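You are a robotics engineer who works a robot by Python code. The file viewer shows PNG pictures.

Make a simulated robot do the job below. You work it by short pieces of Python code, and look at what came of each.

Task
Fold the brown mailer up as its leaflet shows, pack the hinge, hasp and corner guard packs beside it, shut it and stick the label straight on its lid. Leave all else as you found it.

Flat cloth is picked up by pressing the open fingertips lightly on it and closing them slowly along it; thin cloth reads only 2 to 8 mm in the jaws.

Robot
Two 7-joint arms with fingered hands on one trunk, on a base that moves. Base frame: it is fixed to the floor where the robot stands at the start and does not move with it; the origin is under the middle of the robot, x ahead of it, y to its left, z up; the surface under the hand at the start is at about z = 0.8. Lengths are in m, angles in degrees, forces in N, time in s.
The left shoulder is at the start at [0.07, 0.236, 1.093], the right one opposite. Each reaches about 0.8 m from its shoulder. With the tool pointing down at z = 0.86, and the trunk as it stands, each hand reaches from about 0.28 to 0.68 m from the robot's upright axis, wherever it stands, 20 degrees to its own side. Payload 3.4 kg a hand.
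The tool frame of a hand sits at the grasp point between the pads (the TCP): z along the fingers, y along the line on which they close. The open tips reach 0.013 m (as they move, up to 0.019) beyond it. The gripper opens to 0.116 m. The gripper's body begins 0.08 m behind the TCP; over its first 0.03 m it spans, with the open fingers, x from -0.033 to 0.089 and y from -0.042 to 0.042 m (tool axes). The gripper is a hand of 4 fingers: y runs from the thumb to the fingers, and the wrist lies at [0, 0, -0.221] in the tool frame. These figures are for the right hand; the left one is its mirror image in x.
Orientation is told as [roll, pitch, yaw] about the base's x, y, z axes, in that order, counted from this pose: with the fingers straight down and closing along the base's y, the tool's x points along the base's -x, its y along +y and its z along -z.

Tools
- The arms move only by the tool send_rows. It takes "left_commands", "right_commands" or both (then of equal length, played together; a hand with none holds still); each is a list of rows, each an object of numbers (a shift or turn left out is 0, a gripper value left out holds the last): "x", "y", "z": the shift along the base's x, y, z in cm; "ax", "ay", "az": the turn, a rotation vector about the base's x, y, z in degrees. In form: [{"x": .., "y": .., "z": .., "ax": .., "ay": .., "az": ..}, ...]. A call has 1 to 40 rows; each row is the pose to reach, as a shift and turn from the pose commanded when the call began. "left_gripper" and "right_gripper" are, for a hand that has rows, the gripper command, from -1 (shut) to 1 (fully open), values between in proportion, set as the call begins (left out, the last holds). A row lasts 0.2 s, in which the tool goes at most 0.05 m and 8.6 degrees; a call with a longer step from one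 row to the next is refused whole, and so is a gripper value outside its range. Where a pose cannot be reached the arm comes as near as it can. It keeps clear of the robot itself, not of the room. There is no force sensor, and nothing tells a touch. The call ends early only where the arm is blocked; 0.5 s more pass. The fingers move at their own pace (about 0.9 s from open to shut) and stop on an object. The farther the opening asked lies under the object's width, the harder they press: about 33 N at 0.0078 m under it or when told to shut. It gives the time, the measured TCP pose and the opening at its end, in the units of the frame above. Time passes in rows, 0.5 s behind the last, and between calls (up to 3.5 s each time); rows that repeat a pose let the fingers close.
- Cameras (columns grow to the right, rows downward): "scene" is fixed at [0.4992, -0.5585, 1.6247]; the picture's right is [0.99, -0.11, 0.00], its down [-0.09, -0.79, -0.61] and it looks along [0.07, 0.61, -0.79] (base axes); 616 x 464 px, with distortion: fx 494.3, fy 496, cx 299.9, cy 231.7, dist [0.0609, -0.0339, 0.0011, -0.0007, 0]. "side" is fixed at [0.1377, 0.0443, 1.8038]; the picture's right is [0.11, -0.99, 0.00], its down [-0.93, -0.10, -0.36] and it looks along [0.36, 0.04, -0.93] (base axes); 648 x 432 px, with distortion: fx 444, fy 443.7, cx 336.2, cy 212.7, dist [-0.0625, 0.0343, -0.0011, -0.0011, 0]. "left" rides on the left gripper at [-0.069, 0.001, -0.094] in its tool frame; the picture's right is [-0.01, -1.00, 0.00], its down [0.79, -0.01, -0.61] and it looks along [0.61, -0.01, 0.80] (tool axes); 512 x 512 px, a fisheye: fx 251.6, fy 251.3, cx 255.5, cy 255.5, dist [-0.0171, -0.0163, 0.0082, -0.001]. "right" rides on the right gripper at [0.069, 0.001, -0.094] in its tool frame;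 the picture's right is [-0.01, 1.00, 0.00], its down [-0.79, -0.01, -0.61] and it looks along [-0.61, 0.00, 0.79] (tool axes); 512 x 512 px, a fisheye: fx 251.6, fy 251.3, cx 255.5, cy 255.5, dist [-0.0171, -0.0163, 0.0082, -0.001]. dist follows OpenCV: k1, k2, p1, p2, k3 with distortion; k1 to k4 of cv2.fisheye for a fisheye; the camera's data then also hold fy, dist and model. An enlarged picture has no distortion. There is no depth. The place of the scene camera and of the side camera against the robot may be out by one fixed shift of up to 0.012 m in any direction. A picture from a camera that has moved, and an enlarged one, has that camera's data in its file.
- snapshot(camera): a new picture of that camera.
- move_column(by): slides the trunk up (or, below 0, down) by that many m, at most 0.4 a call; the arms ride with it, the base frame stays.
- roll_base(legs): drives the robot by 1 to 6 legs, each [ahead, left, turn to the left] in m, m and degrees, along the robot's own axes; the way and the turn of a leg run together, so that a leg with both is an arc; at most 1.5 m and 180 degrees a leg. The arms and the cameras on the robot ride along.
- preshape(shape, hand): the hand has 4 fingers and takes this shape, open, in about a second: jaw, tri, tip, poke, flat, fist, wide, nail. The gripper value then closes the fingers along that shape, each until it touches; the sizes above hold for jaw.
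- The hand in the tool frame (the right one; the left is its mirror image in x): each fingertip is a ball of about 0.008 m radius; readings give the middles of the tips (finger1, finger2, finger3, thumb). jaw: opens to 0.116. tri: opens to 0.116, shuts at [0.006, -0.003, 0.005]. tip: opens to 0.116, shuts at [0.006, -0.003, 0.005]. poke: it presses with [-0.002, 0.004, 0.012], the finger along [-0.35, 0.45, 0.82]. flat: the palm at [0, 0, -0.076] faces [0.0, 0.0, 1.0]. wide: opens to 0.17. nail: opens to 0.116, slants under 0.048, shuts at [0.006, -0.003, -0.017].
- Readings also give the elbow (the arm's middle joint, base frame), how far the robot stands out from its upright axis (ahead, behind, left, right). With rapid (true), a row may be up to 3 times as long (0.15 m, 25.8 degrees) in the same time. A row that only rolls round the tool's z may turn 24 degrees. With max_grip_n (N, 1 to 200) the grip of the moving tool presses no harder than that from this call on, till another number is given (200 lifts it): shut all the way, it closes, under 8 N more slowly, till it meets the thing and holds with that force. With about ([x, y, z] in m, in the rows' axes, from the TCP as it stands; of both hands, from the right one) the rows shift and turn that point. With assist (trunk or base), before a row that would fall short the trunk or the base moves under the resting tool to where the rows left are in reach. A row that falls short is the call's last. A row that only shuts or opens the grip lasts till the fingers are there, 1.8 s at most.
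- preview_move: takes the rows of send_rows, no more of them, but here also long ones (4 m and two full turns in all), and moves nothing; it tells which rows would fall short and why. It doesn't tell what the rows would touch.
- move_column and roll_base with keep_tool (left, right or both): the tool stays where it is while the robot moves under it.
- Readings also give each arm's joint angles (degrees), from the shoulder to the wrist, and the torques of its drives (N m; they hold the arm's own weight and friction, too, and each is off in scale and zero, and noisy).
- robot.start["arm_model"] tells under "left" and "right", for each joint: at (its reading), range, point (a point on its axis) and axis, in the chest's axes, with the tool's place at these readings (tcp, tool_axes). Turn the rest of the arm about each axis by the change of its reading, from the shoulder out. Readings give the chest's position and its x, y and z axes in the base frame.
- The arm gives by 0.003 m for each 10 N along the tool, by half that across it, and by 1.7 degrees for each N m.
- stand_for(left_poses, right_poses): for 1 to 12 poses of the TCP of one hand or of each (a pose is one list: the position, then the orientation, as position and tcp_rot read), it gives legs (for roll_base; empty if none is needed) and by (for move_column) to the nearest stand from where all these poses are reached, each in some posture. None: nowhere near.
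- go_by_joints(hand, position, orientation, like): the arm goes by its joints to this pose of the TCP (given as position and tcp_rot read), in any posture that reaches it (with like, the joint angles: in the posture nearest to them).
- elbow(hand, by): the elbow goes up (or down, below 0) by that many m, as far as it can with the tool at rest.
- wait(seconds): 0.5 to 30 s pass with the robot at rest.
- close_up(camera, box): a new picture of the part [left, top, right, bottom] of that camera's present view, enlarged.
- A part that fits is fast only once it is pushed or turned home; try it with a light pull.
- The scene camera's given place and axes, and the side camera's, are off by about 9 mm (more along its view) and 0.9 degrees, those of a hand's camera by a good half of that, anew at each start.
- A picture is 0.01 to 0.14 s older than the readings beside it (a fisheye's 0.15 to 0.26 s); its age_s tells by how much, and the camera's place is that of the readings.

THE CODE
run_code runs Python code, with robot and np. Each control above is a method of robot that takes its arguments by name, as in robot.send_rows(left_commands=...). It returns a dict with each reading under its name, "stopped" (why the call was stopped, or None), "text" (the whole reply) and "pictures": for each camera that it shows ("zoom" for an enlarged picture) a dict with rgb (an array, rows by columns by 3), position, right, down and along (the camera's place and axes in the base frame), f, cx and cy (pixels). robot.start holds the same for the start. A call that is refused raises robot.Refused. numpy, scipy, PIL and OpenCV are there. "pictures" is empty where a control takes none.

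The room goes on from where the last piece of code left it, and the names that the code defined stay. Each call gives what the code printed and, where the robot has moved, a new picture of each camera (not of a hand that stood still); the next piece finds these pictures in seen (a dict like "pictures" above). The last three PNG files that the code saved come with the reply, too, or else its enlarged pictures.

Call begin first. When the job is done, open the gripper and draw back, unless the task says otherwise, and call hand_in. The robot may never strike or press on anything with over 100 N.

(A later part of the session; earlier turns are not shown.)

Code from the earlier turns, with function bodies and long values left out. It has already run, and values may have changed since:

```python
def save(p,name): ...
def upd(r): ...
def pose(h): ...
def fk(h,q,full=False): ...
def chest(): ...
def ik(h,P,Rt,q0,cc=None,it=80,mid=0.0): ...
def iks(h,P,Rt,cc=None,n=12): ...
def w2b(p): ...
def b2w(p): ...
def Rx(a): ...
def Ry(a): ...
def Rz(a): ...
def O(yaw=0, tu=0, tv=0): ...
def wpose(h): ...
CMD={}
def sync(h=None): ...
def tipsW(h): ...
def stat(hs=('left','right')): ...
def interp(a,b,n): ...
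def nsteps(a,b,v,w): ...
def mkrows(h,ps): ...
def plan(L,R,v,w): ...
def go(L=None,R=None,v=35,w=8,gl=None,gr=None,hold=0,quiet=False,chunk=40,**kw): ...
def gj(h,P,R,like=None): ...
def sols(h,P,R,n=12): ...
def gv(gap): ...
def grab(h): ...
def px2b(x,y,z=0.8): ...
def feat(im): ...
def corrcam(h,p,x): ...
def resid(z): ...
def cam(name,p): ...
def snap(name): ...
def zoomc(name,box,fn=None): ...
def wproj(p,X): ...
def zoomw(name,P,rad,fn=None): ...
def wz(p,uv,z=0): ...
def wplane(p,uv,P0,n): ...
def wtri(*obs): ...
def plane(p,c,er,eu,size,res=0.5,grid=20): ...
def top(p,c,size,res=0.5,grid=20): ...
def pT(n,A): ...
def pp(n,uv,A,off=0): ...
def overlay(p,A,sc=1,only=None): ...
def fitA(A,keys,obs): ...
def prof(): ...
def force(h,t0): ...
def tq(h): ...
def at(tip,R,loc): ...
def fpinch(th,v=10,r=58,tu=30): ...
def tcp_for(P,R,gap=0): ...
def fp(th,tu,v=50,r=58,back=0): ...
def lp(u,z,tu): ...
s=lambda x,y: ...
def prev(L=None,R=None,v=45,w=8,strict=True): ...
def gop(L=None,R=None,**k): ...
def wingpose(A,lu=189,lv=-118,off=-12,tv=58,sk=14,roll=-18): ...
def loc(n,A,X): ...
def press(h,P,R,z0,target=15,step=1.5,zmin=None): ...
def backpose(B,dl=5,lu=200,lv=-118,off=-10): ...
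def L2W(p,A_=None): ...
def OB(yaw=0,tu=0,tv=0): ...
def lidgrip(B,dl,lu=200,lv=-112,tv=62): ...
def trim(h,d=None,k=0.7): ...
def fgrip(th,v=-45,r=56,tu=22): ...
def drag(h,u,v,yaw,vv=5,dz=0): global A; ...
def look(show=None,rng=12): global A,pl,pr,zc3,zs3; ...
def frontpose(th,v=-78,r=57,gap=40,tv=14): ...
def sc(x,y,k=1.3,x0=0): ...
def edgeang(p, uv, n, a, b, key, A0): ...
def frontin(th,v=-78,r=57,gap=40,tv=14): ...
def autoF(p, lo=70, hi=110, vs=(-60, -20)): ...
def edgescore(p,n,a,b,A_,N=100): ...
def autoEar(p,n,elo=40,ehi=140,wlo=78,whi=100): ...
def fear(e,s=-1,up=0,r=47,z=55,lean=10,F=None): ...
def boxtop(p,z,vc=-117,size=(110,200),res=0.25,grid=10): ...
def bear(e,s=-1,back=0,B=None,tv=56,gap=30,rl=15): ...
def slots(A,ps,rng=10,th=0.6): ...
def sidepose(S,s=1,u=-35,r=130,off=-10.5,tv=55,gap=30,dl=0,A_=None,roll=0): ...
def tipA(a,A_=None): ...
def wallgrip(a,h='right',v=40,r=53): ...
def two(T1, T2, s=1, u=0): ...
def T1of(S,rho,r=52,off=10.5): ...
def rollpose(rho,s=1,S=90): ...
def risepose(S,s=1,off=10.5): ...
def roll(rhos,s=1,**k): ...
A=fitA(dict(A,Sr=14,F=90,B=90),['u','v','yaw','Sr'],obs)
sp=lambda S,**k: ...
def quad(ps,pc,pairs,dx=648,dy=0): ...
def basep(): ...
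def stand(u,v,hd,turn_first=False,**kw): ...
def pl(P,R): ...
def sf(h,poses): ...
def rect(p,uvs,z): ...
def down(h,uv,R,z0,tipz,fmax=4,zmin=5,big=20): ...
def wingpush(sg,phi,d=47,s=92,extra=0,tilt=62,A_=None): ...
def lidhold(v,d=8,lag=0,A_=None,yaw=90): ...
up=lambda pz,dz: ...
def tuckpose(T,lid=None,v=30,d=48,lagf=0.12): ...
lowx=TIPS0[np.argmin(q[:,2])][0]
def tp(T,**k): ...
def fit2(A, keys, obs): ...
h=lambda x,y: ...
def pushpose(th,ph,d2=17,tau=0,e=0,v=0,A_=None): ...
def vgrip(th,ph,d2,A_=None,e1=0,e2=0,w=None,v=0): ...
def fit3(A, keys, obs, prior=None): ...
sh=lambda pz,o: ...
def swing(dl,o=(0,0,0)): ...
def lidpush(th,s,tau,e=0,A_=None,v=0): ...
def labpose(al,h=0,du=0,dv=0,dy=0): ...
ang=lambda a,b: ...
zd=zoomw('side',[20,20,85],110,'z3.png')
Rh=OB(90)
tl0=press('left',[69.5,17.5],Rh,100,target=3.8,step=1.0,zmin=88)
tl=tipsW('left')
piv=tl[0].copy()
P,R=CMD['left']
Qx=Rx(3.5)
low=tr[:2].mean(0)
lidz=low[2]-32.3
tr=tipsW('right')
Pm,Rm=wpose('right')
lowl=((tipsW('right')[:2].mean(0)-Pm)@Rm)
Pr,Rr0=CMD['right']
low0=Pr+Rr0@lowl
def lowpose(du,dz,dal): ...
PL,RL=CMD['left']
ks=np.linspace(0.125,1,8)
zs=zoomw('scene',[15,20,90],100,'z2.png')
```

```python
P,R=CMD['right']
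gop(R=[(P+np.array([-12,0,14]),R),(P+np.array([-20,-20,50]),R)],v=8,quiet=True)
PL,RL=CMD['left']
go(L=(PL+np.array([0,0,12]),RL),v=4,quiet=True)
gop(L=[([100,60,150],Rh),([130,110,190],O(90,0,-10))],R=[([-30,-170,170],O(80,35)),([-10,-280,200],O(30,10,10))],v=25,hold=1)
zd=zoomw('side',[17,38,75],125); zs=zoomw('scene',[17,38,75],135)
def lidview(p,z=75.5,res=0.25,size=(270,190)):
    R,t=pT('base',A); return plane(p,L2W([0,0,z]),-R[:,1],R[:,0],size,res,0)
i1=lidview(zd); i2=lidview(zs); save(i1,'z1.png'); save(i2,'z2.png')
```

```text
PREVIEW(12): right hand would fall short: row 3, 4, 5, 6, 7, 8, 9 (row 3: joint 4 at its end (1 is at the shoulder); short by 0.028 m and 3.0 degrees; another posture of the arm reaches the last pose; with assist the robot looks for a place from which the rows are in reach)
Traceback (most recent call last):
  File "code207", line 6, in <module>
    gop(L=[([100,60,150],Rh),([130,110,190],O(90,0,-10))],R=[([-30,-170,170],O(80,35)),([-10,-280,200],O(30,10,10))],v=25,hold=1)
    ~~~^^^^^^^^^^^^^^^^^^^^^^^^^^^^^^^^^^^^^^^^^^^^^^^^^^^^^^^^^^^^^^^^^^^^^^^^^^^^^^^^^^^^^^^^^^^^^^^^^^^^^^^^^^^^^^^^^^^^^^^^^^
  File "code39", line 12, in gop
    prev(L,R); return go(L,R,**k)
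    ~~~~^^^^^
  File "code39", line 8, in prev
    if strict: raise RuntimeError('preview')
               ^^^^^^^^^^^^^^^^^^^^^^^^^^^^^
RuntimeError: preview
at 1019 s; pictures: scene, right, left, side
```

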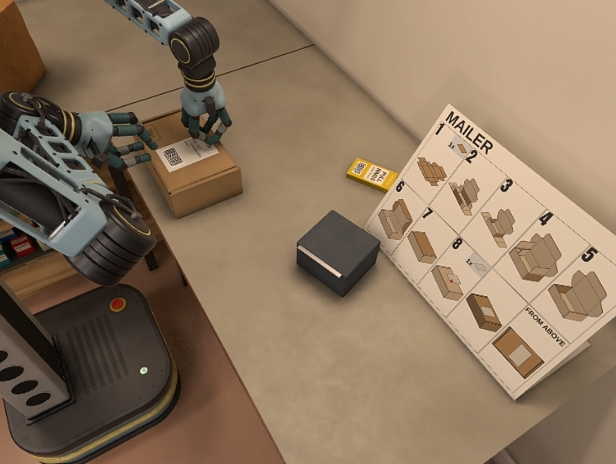

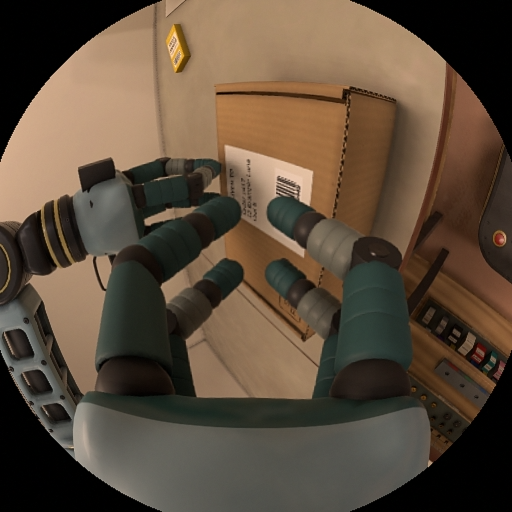

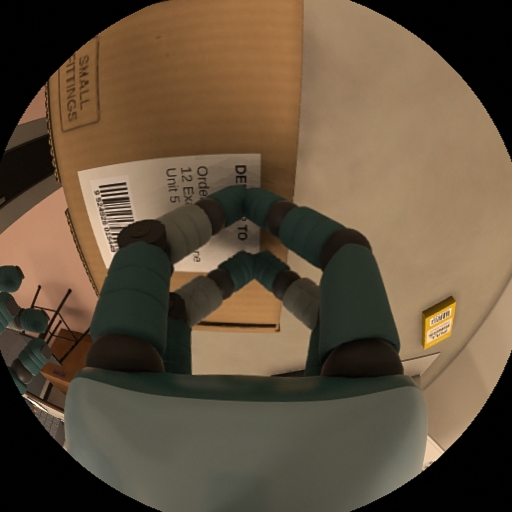

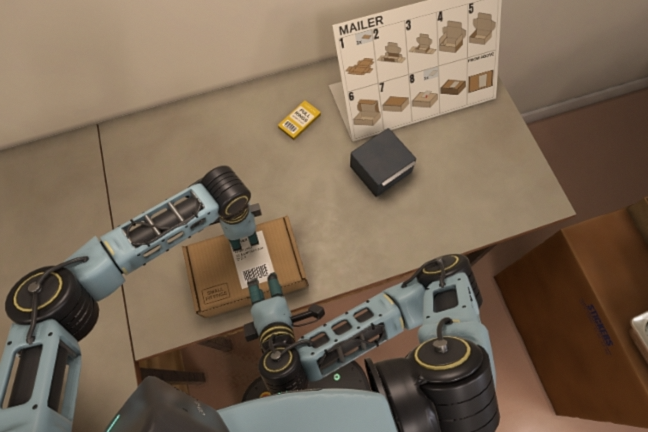

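```python
gop(L=[([100,60,150],Rh),([130,110,190],O(90,0,-10))],v=25,quiet=True)
gop(R=[([-50,-60,140],O(90,35)),([0,-190,130],O(85,25)),([20,-260,170],O(40,5,10))],v=25,hold=1)
zd=zoomw('side',[17,38,75],125); zs=zoomw('scene',[17,38,75],135)
def lidview(p,z=75.5,res=0.25,size=(270,190)):
    R,t=pT('base',A); return plane(p,L2W([0,0,z]),-R[:,1],R[:,0],size,res,0)
i1=lidview(zd); i2=lidview(zs); save(i1,'z1.png'); save(i2,'z2.png')
```

```text
right P [  18.8 -260.2  171.2] dP [-1.2 -0.2  1.2] dR [ 0.  -0.3  0. ] gap 0.0104 q [ 45  74 -59 114  80 -73 -95] elb [-261. -454.  432.]
at 1025 s; pictures: scene, right, left, side, z1.png, z2.png
```

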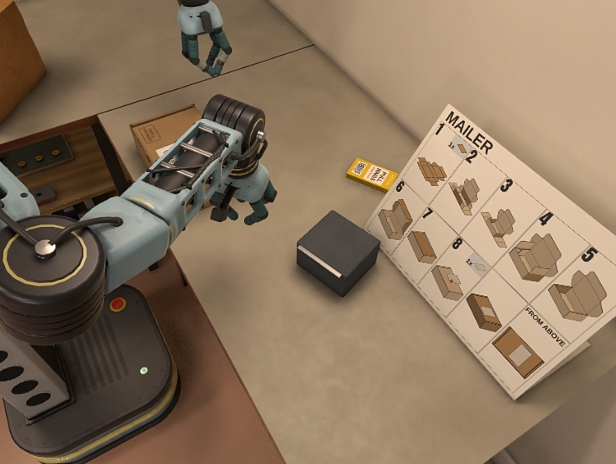

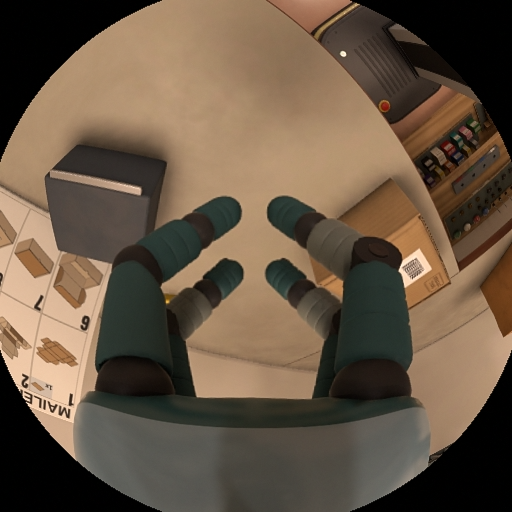

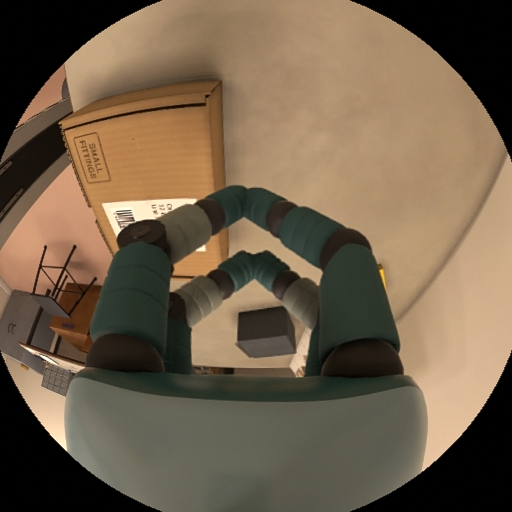

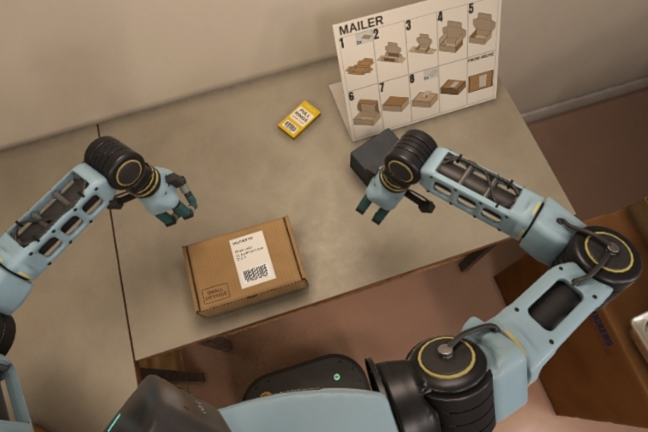

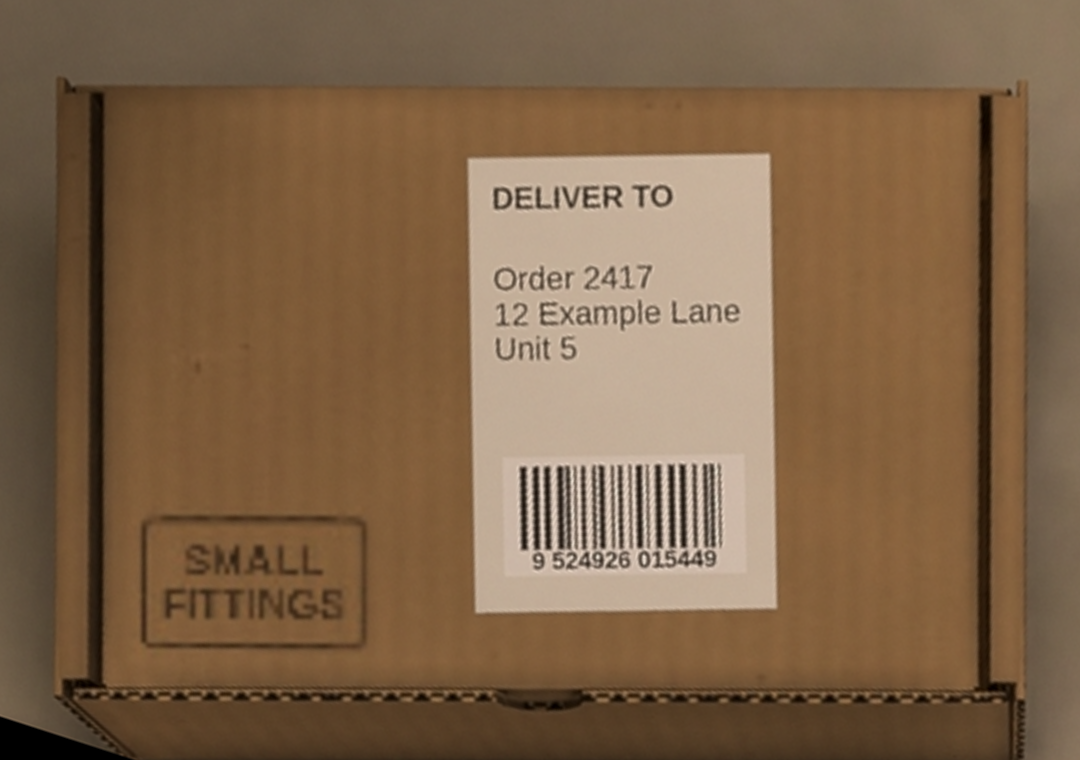

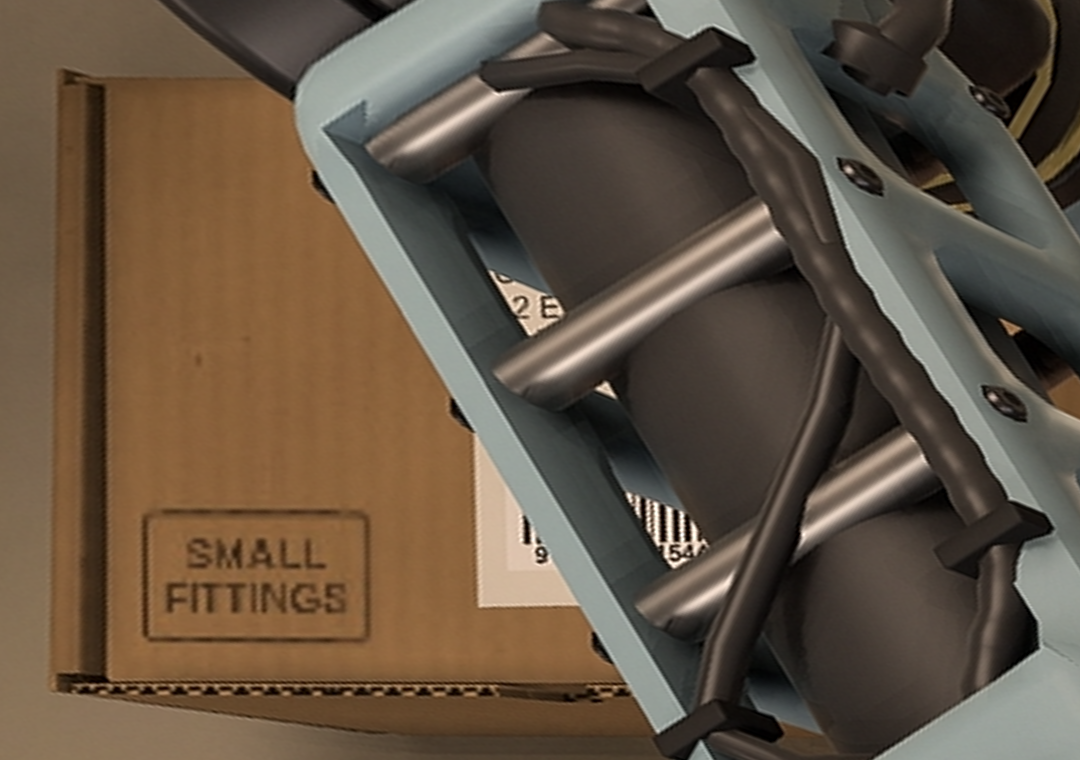

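```python
gop(R=[([20,-215,190],O(-30,0,30)),([0,-190,130],O(-90,0,70))],gr=1,v=30,quiet=True)
Rh=OB(90,0,3)
c0=L2W([1,-20.3,0])
gop(L=[([60,50,140],Rh),([c0[0],c0[1]-0.5,108],Rh)],v=20,hold=1,quiet=True)
t0=press('left',[c0[0],c0[1]-0.5],Rh,96,target=14,step=1.0,zmin=78)
upd(robot.wait(seconds=1.5)); print(force('left',t0).round(1),tipsW('left').round(1))
zr=zoomc('right',[170,90,350,270],'z1.png')
```

```text
press left cmd z 82.0 f [ 0.5  2.8 16.3] tips z [86.3 86.8 85.9 85.8] gap 0.0
[-0.1  1.3 17.8] [[12.  36.2 86.2]
 [14.9 -1.5 86.7]
 [23.8 -1.6 85.8]
 [19.7 35.5 85.7]]
at 1041 s; pictures: scene, right, left, side, z1.png
```

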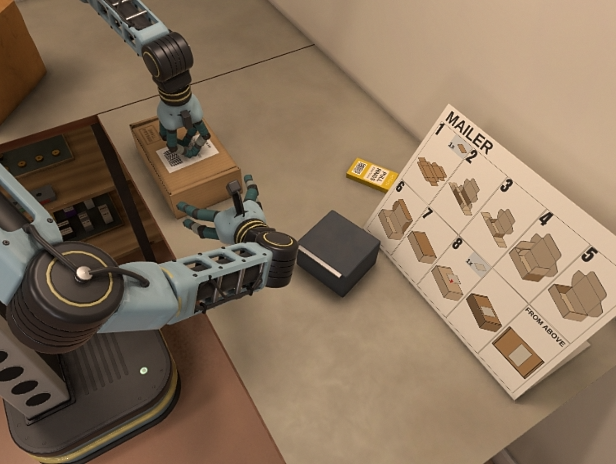

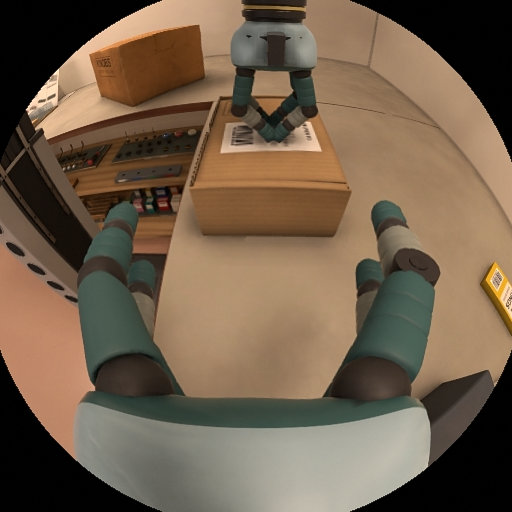

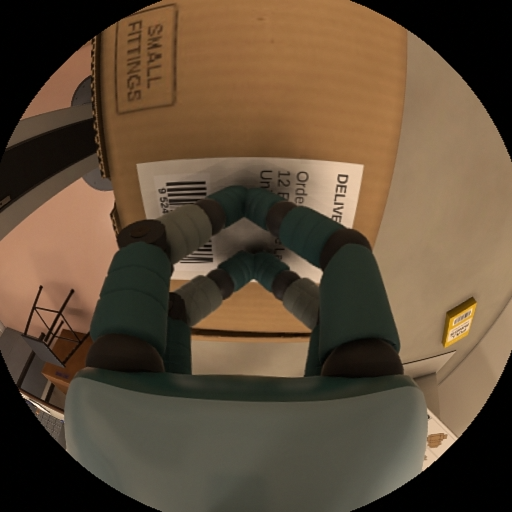

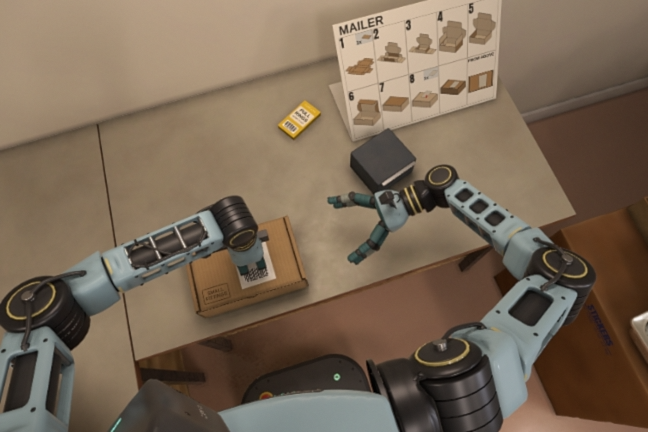

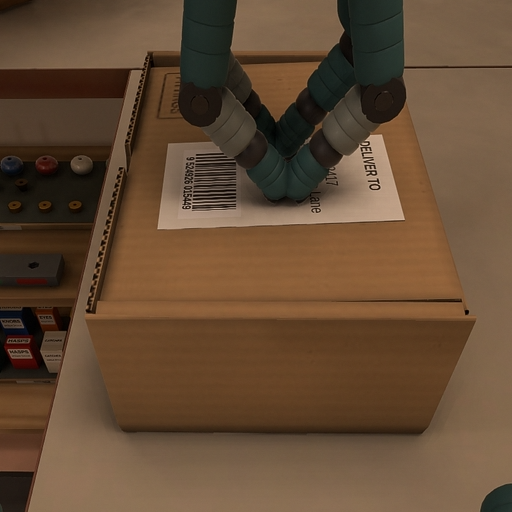

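```python
def lift(z=99):
    P,R=CMD['left']; go(L=([P[0],P[1],z],R),v=8,quiet=True)
lift()
for ul,vl in [(23,-20),(45,-12),(45,-29),(-22,-20),(-43,-29),(-43,-12)]:
    q=L2W([ul,vl-0.5,0]); go(L=([q[0],q[1],99],Rh),v=15,quiet=True)
    t0=press('left',q[:2],Rh,95,target=11,step=1.5,zmin=78); go(L=CMD['left'],hold=3,quiet=True); lift()
gop(L=[([40,40,150],Rh),([110,130,190],O(90,0,-10))],v=25,hold=1,quiet=True)
zd=zoomw('side',[17,38,75],125); save(lidview(zd,z=75),'z2.png')
zr=zoomc('right',[170,90,350,270],'z1.png')
```

```text
press left cmd z 83.0 f [ 1.1 -0.3 13.3] tips z [86.5 87.7 86.8 87.1] gap 0.0
press left cmd z 84.5 f [-0.4  3.1 11.5] tips z [87.5 88.3 87.4 87.8] gap 0.0
press left cmd z 84.5 f [ 0.4  0.5 11.1] tips z [87.2 87.6 86.7 87. ] gap 0.0
press left cmd z 81.5 f [ 0.1  6.6 15.7] tips z [84.7 85.  84.2 85.4] gap 0.0
press left cmd z 81.5 f [-0.2  4.3 14.7] tips z [83.6 84.5 83.7 84.9] gap 0.0
press left cmd z 80.0 f [-2.   0.7 13.4] tips z [84.3 84.8 83.9 85.1] gap 0.0
at 1090 s; pictures: scene, left, side, z2.png, z1.png
```

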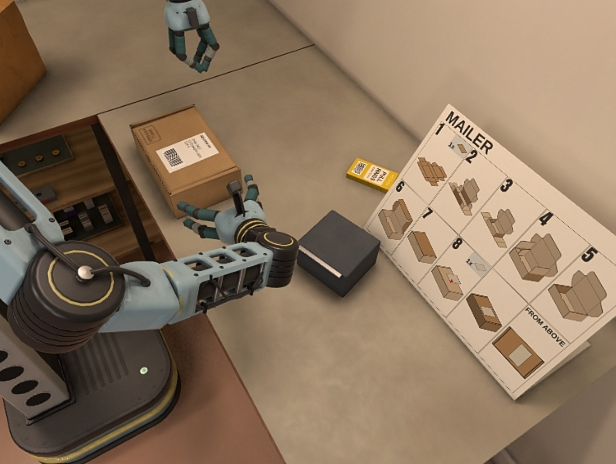

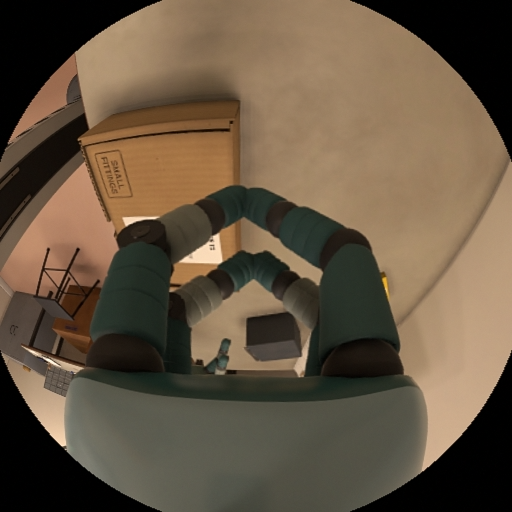

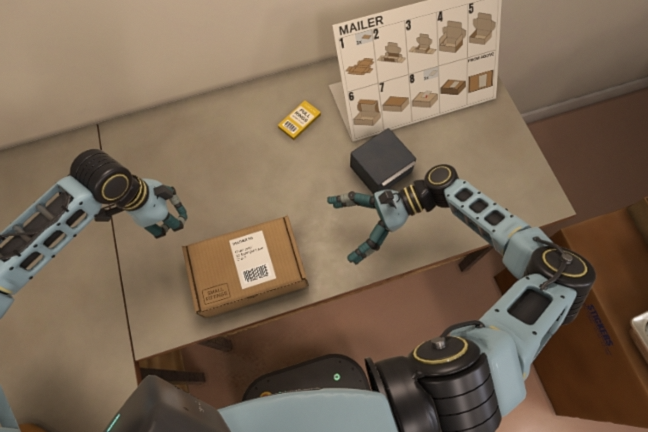

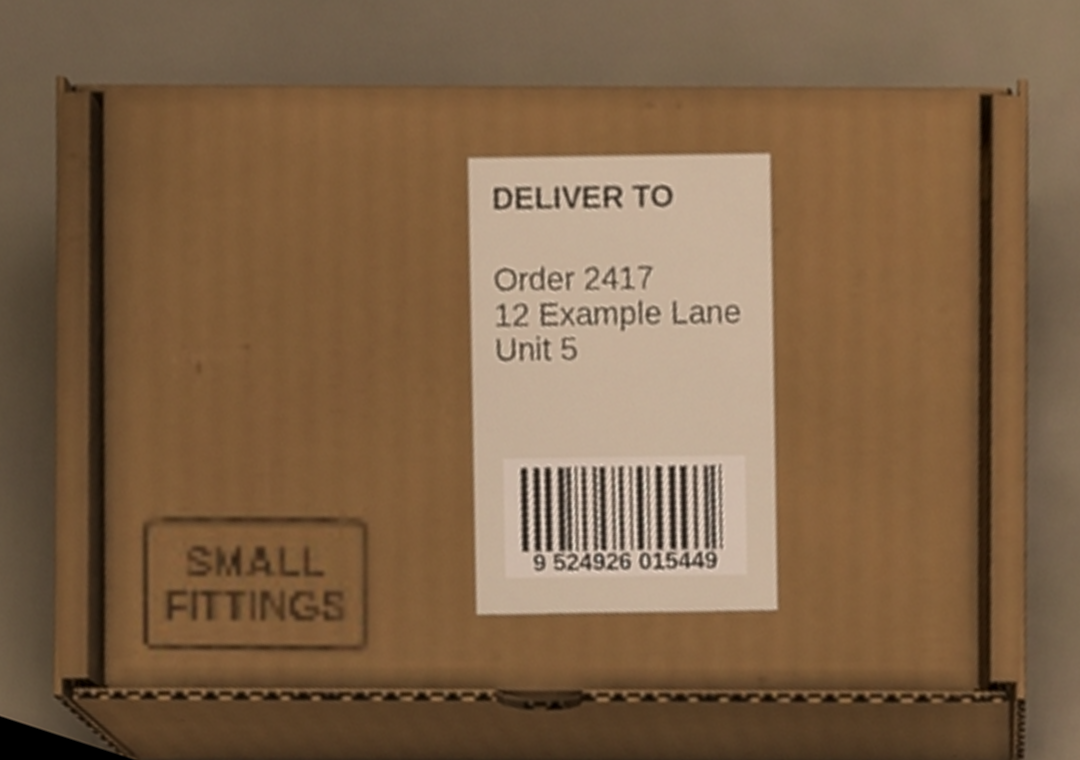

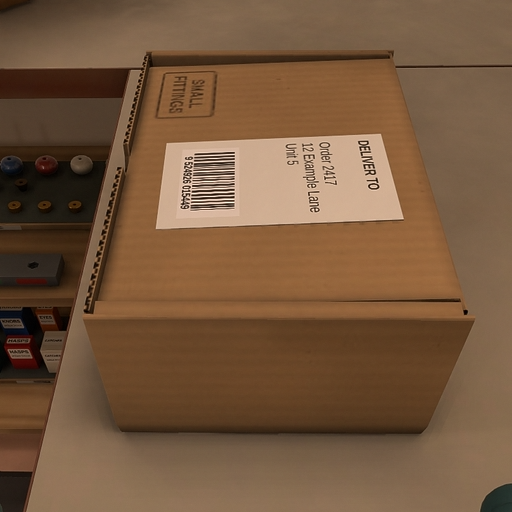

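```python
i0=lidview(zd,z=75)
Rs=OB(270,0,50); q=L2W([-5,-20,0])
Ps=at([q[0],q[1],86],Rs,[lowx,0,5])[0]
gop(R=[([10,-150,170],O(-90,0,60)),(Ps+np.array([0,0,30]),Rs)],gr=-1,v=20,hold=2,quiet=True)
t0=press('right',Ps,Rs,Ps[2]+6,target=2.5,step=0.8,zmin=Ps[2]-9)
P,R=CMD['right']
for d in (3,6,9):
    go(R=(P+np.array([d,0,0]),R),v=2,hold=1,quiet=True); print(d,force('right',t0).round(1),tipsW('right')[1:3].round(1).tolist())
go(R=(P+np.array([9,0,20]),R),v=6,quiet=True)
gop(R=[([10,-150,170],O(-90,0,60)),([0,-190,130],O(-90,0,70))],v=20,quiet=True)
zd=zoomw('side',[17,38,75],125); i1=lidview(zd,z=75); save(i1,'z2.png')
```

```text
press right cmd z 100.9687824676933 f [-1.7 -2.5  2.9] tips z [114.8  86.4  85.7 115.1] gap 0.0
3 [-2.3 -1.8  3.1] [[20.1, 16.9, 85.5], [10.3, 17.2, 84.7]]
6 [-3.1 -2.1  3. ] [[22.0, 17.7, 85.0], [12.2, 18.1, 84.2]]
9 [-3.3 -2.2  3. ] [[25.2, 17.2, 85.0], [15.4, 17.6, 84.3]]
at 1107 s; pictures: scene, right, side, z2.png
```

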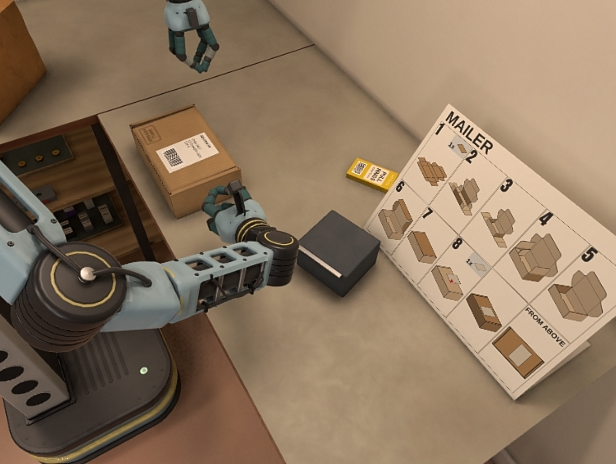

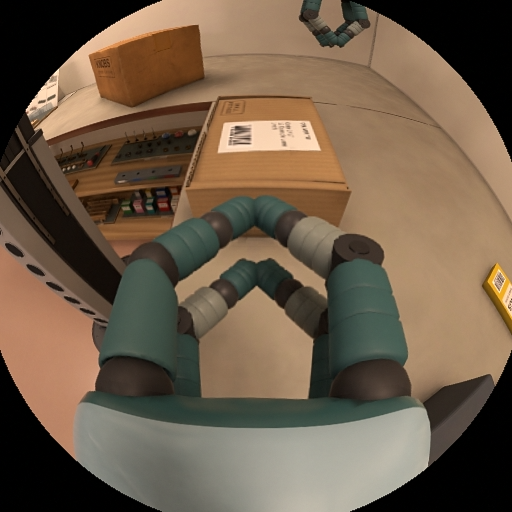

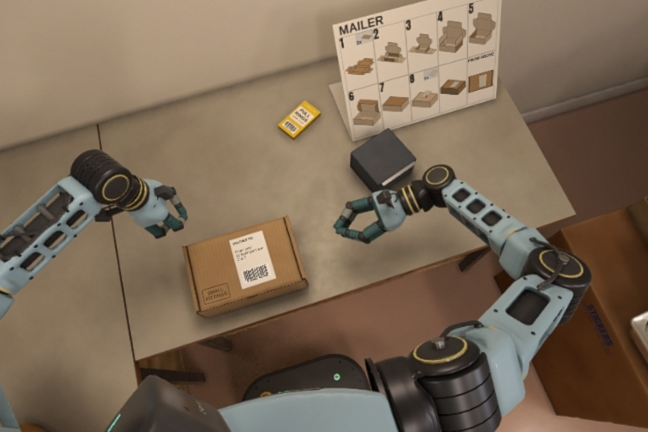

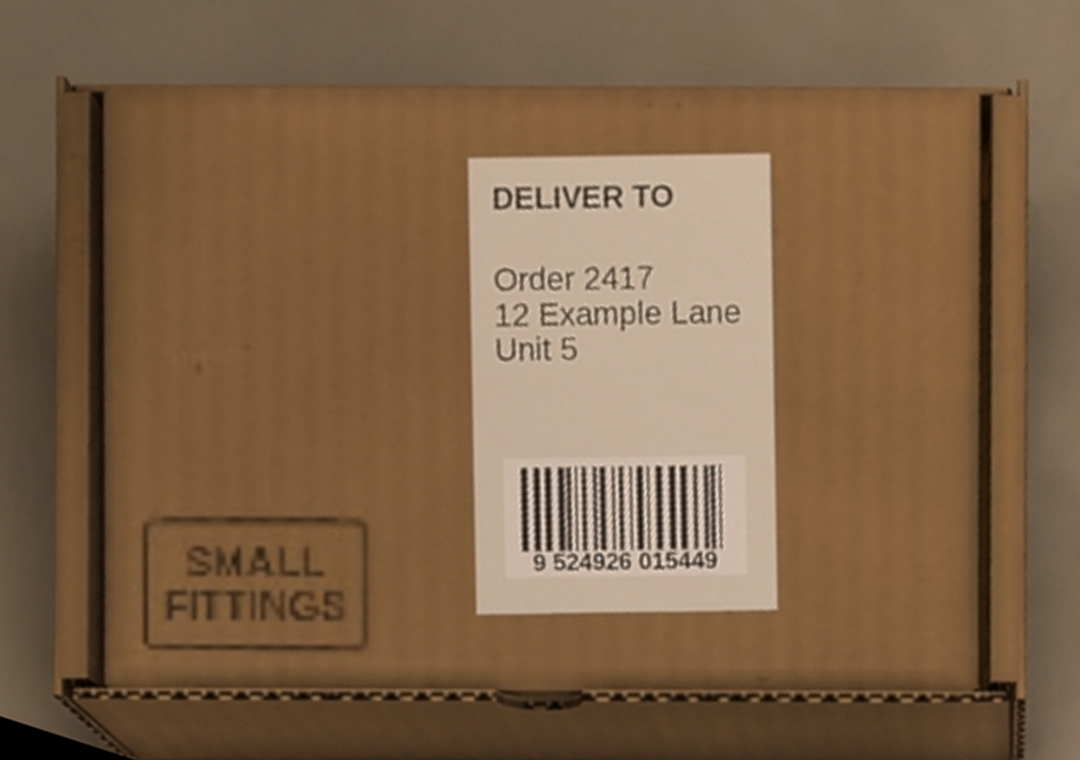

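```python
gop(R=[([10,-150,170],O(-90,0,60)),(Ps+np.array([0,0,30]),Rs)],v=20,hold=2,quiet=True)
t0=press('right',Ps,Rs,Ps[2]+4,target=6.5,step=0.8,zmin=Ps[2]-10)
P,R=CMD['right']
for d in (3,6,9):
    go(R=(P+np.array([d,0,0]),R),v=2,hold=1,quiet=True); print(d,force('right',t0).round(1),tipsW('right')[1:3].round(1).tolist())
go(R=(P+np.array([8,0,20]),R),v=6,quiet=True)
gop(R=[([10,-150,170],O(-90,0,60)),([0,-190,130],O(-90,0,70))],v=20,quiet=True)
zd=zoomw('side',[17,38,75],125); i1=lidview(zd,z=75); save(i1,'z2.png')
```

```text
press right cmd z 98.1687824676933 f [0.3 0.3 8.5] tips z [113.8  85.3  84.5 114.1] gap 0.0
3 [-4.6 -0.7 10.4] [[18.1, 17.9, 85.2], [8.1, 17.8, 85.1]]
6 [-4.9  0.2 10.9] [[21.1, 17.5, 84.3], [10.3, 17.5, 84.6]]
9 [-4.3  0.1  9.8] [[23.6, 17.7, 84.7], [12.8, 17.7, 85.0]]
at 1124 s; pictures: scene, side, z2.png
```

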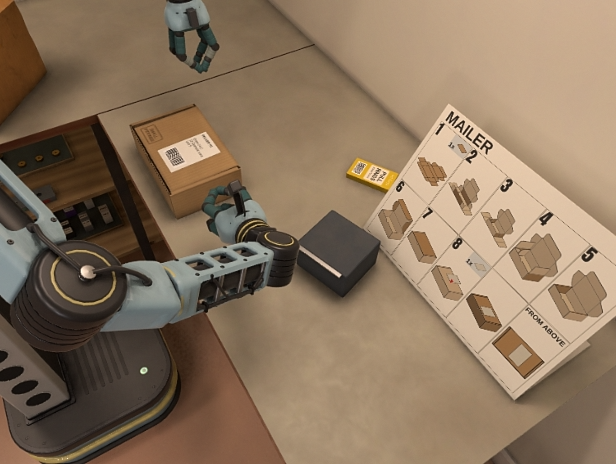

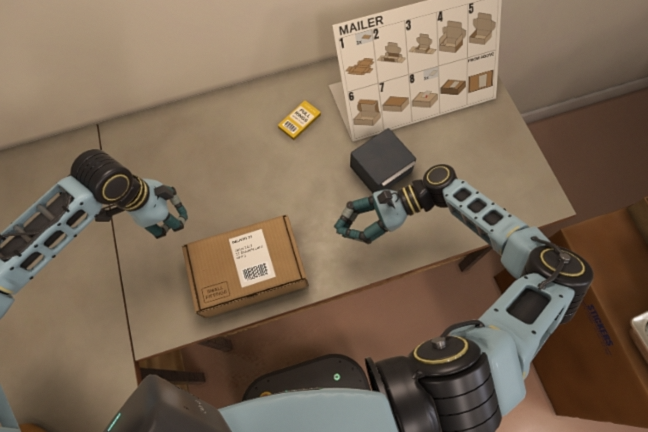

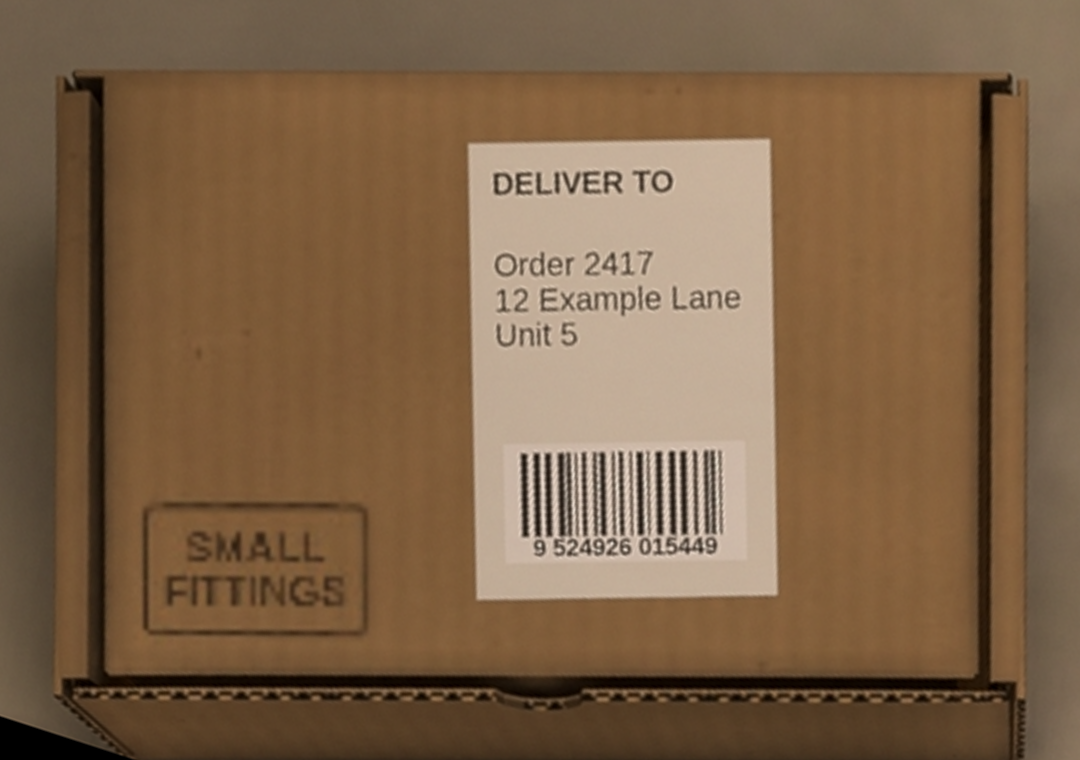

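```python
Ps2=Ps+np.array([6,0,0])
gop(R=[([10,-150,170],O(-90,0,60)),(Ps2+np.array([0,0,30]),Rs)],v=20,hold=2,quiet=True)
t0=press('right',Ps2,Rs,Ps[2]+4,target=6.5,step=0.8,zmin=Ps[2]-10)
P,R=CMD['right']
for d in (3,5.5):
    go(R=(P+np.array([-d,0,0]),R),v=2,hold=1,quiet=True); print(d,force('right',t0).round(1),tipsW('right')[1:3].round(1).tolist())
go(R=(P+np.array([-4.5,0,20]),R),v=6,quiet=True)
gop(R=[([10,-150,170],O(-90,0,60)),([0,-190,130],O(-90,0,70))],gr=1,v=20,quiet=True)
zd=zoomw('side',[17,38,75],125); i1=lidview(zd,z=75); save(i1,'z2.png')
zr=zoomc('right',[170,90,350,270],'z1.png')
```

```text
press right cmd z 98.9687824676933 f [1.7 1.  7.6] tips z [114.5  85.4  85.8 114.8] gap 0.0
3 [4.6 2.  6.6] [[22.5, 16.7, 85.3], [11.2, 17.1, 85.4]]
5.5 [4.1 0.5 8. ] [[19.5, 16.4, 85.1], [8.2, 16.7, 85.2]]
at 1139 s; pictures: scene, right, side, z2.png, z1.png
```

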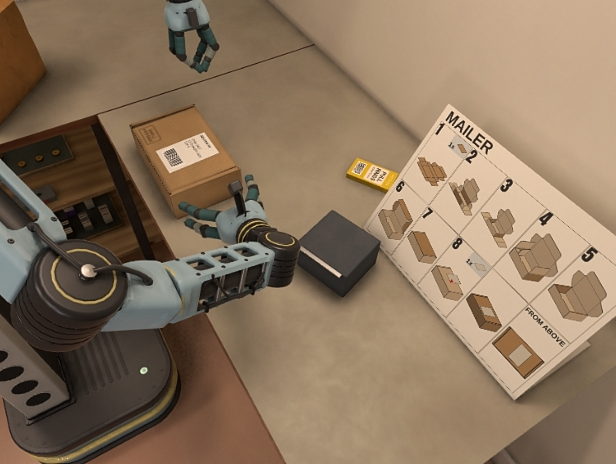

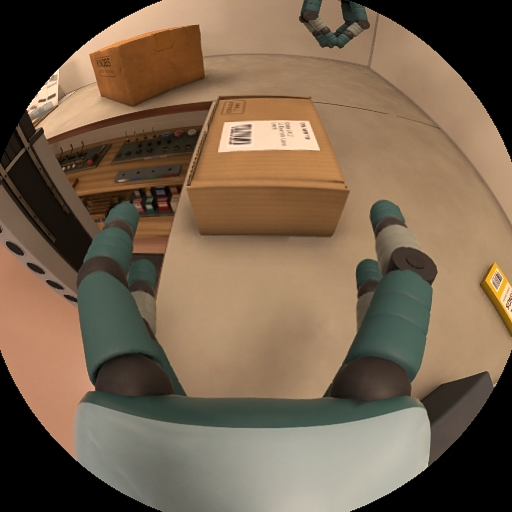

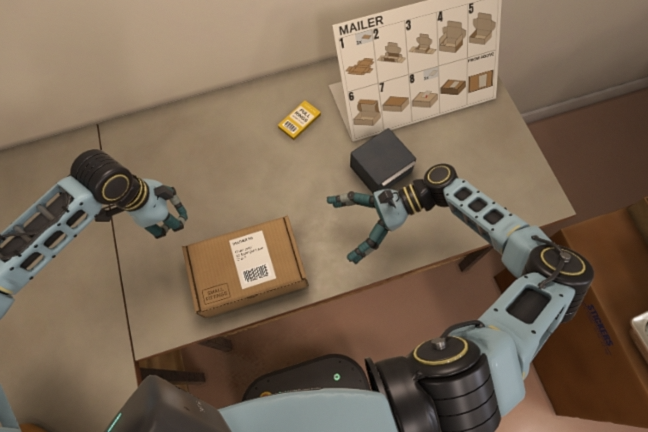

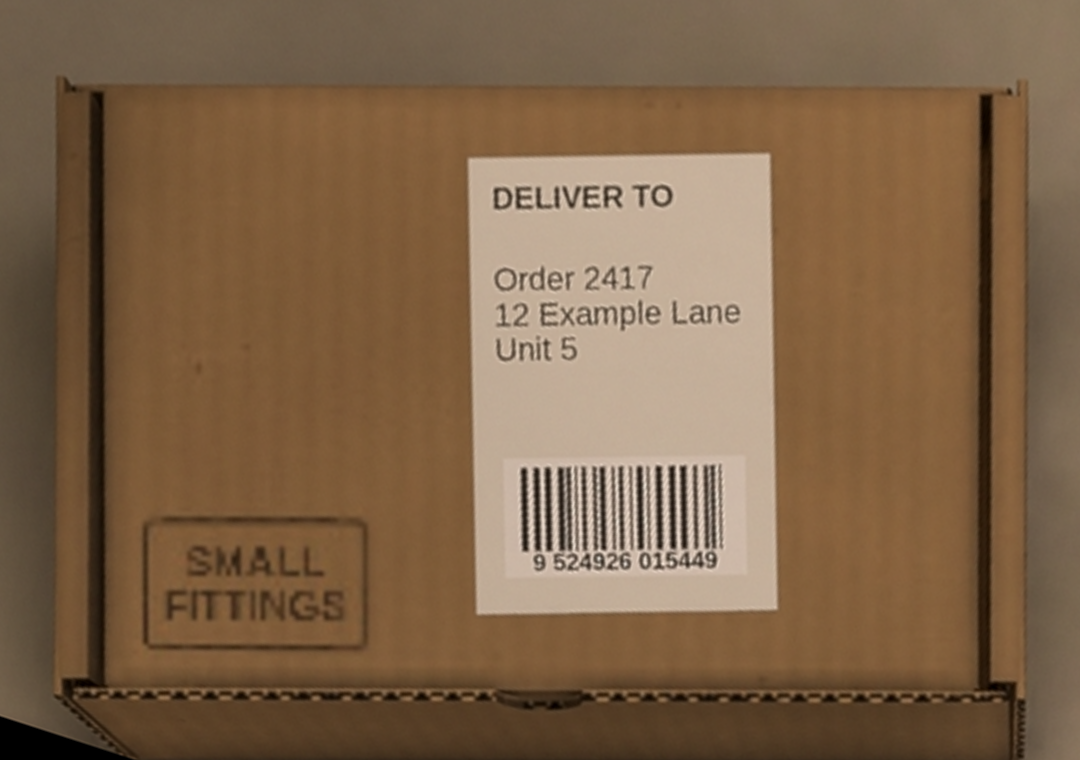

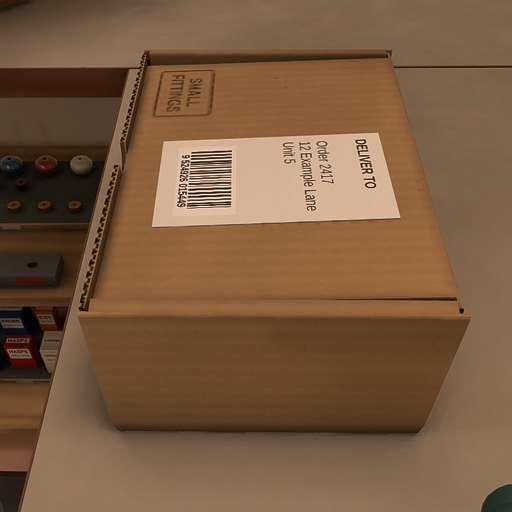

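```python
gop(L=[([60,260,230],O(130,0,-10)),([-20,340,280],O(180))],R=[([0,-230,200],O(-50,0,45)),([-30,-340,280],O(0))],gl=1,gr=1,v=30)
upd(robot.wait(seconds=20))
zd=zoomw('side',[17,38,75],125); save(lidview(zd,z=75),'z2.png')
s0=robot.start['pictures']
a=np.hstack([s0['scene']['rgb'],snap('scene')['rgb']]); b=np.hstack([s0['side']['rgb'],snap('side')['rgb']])
W_=max(a.shape[1],b.shape[1]); pad=lambda x:np.pad(x,((0,0),(0,W_-x.shape[1]),(0,0)))
save(np.vstack([pad(a),pad(b)]),'z1.png')
```

```text
left P [-19.8 343.  281.6] dP [0.2 3.  1.6] dR [-0.  -0.2 -0.2] gap 0.116 q [ 78  82 -75 127  90 -94 -44] elb [-252.  540.  481.]
right P [ -31.6 -340.4  281.3] dP [-1.6 -0.4  1.3] dR [-0.2  0.4  0.2] gap 0.1159 q [ 48  88 -45 121  91 -94 -60] elb [-307. -471.  488.]
at 1163 s; pictures: scene, right, left, side, z2.png, z1.png
```

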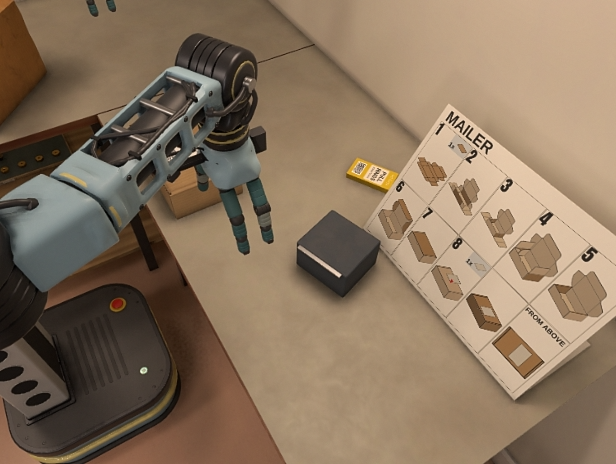

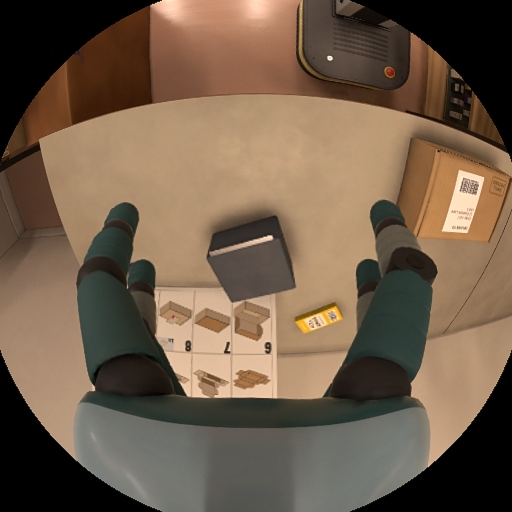

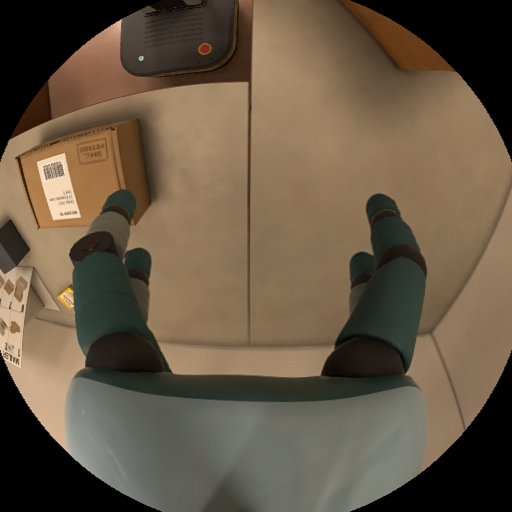

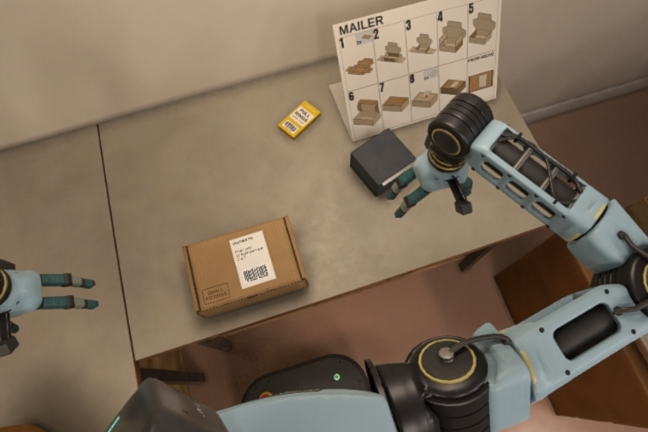

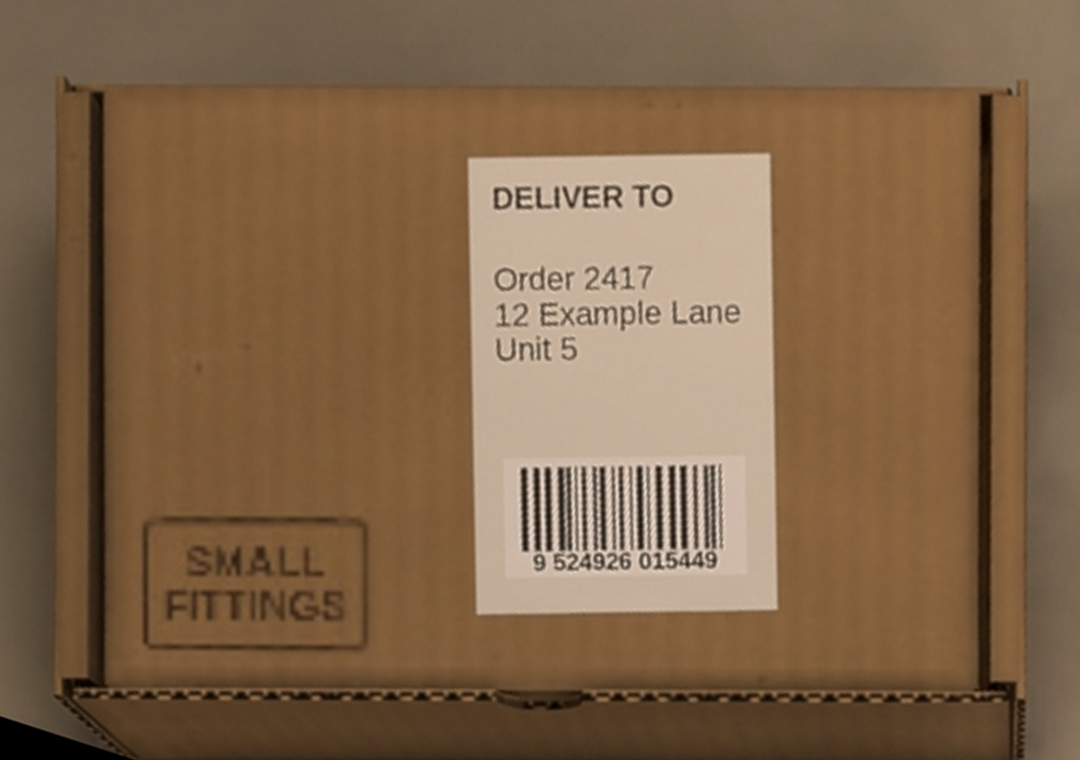

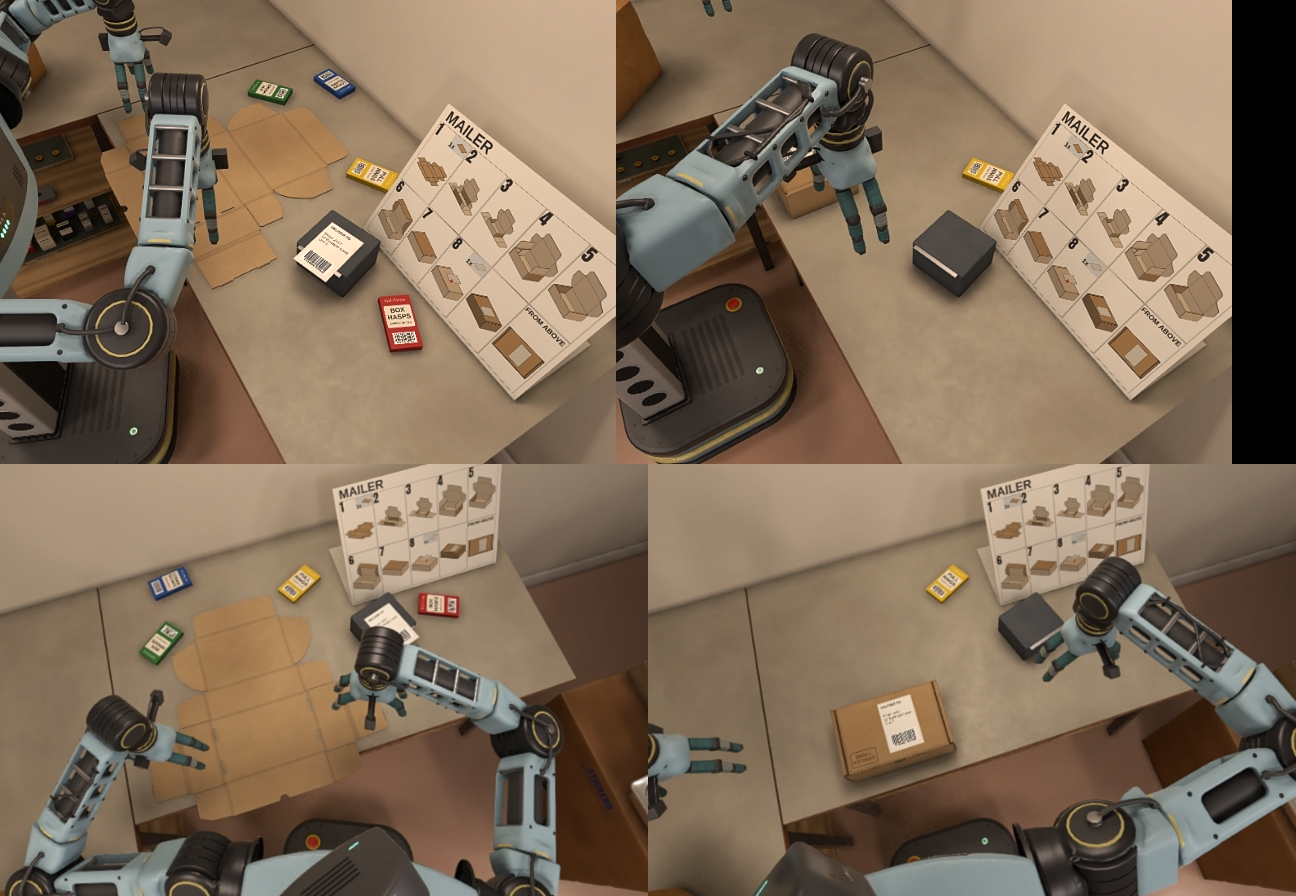

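Request:
hand_in()

```text
Handed in.
```

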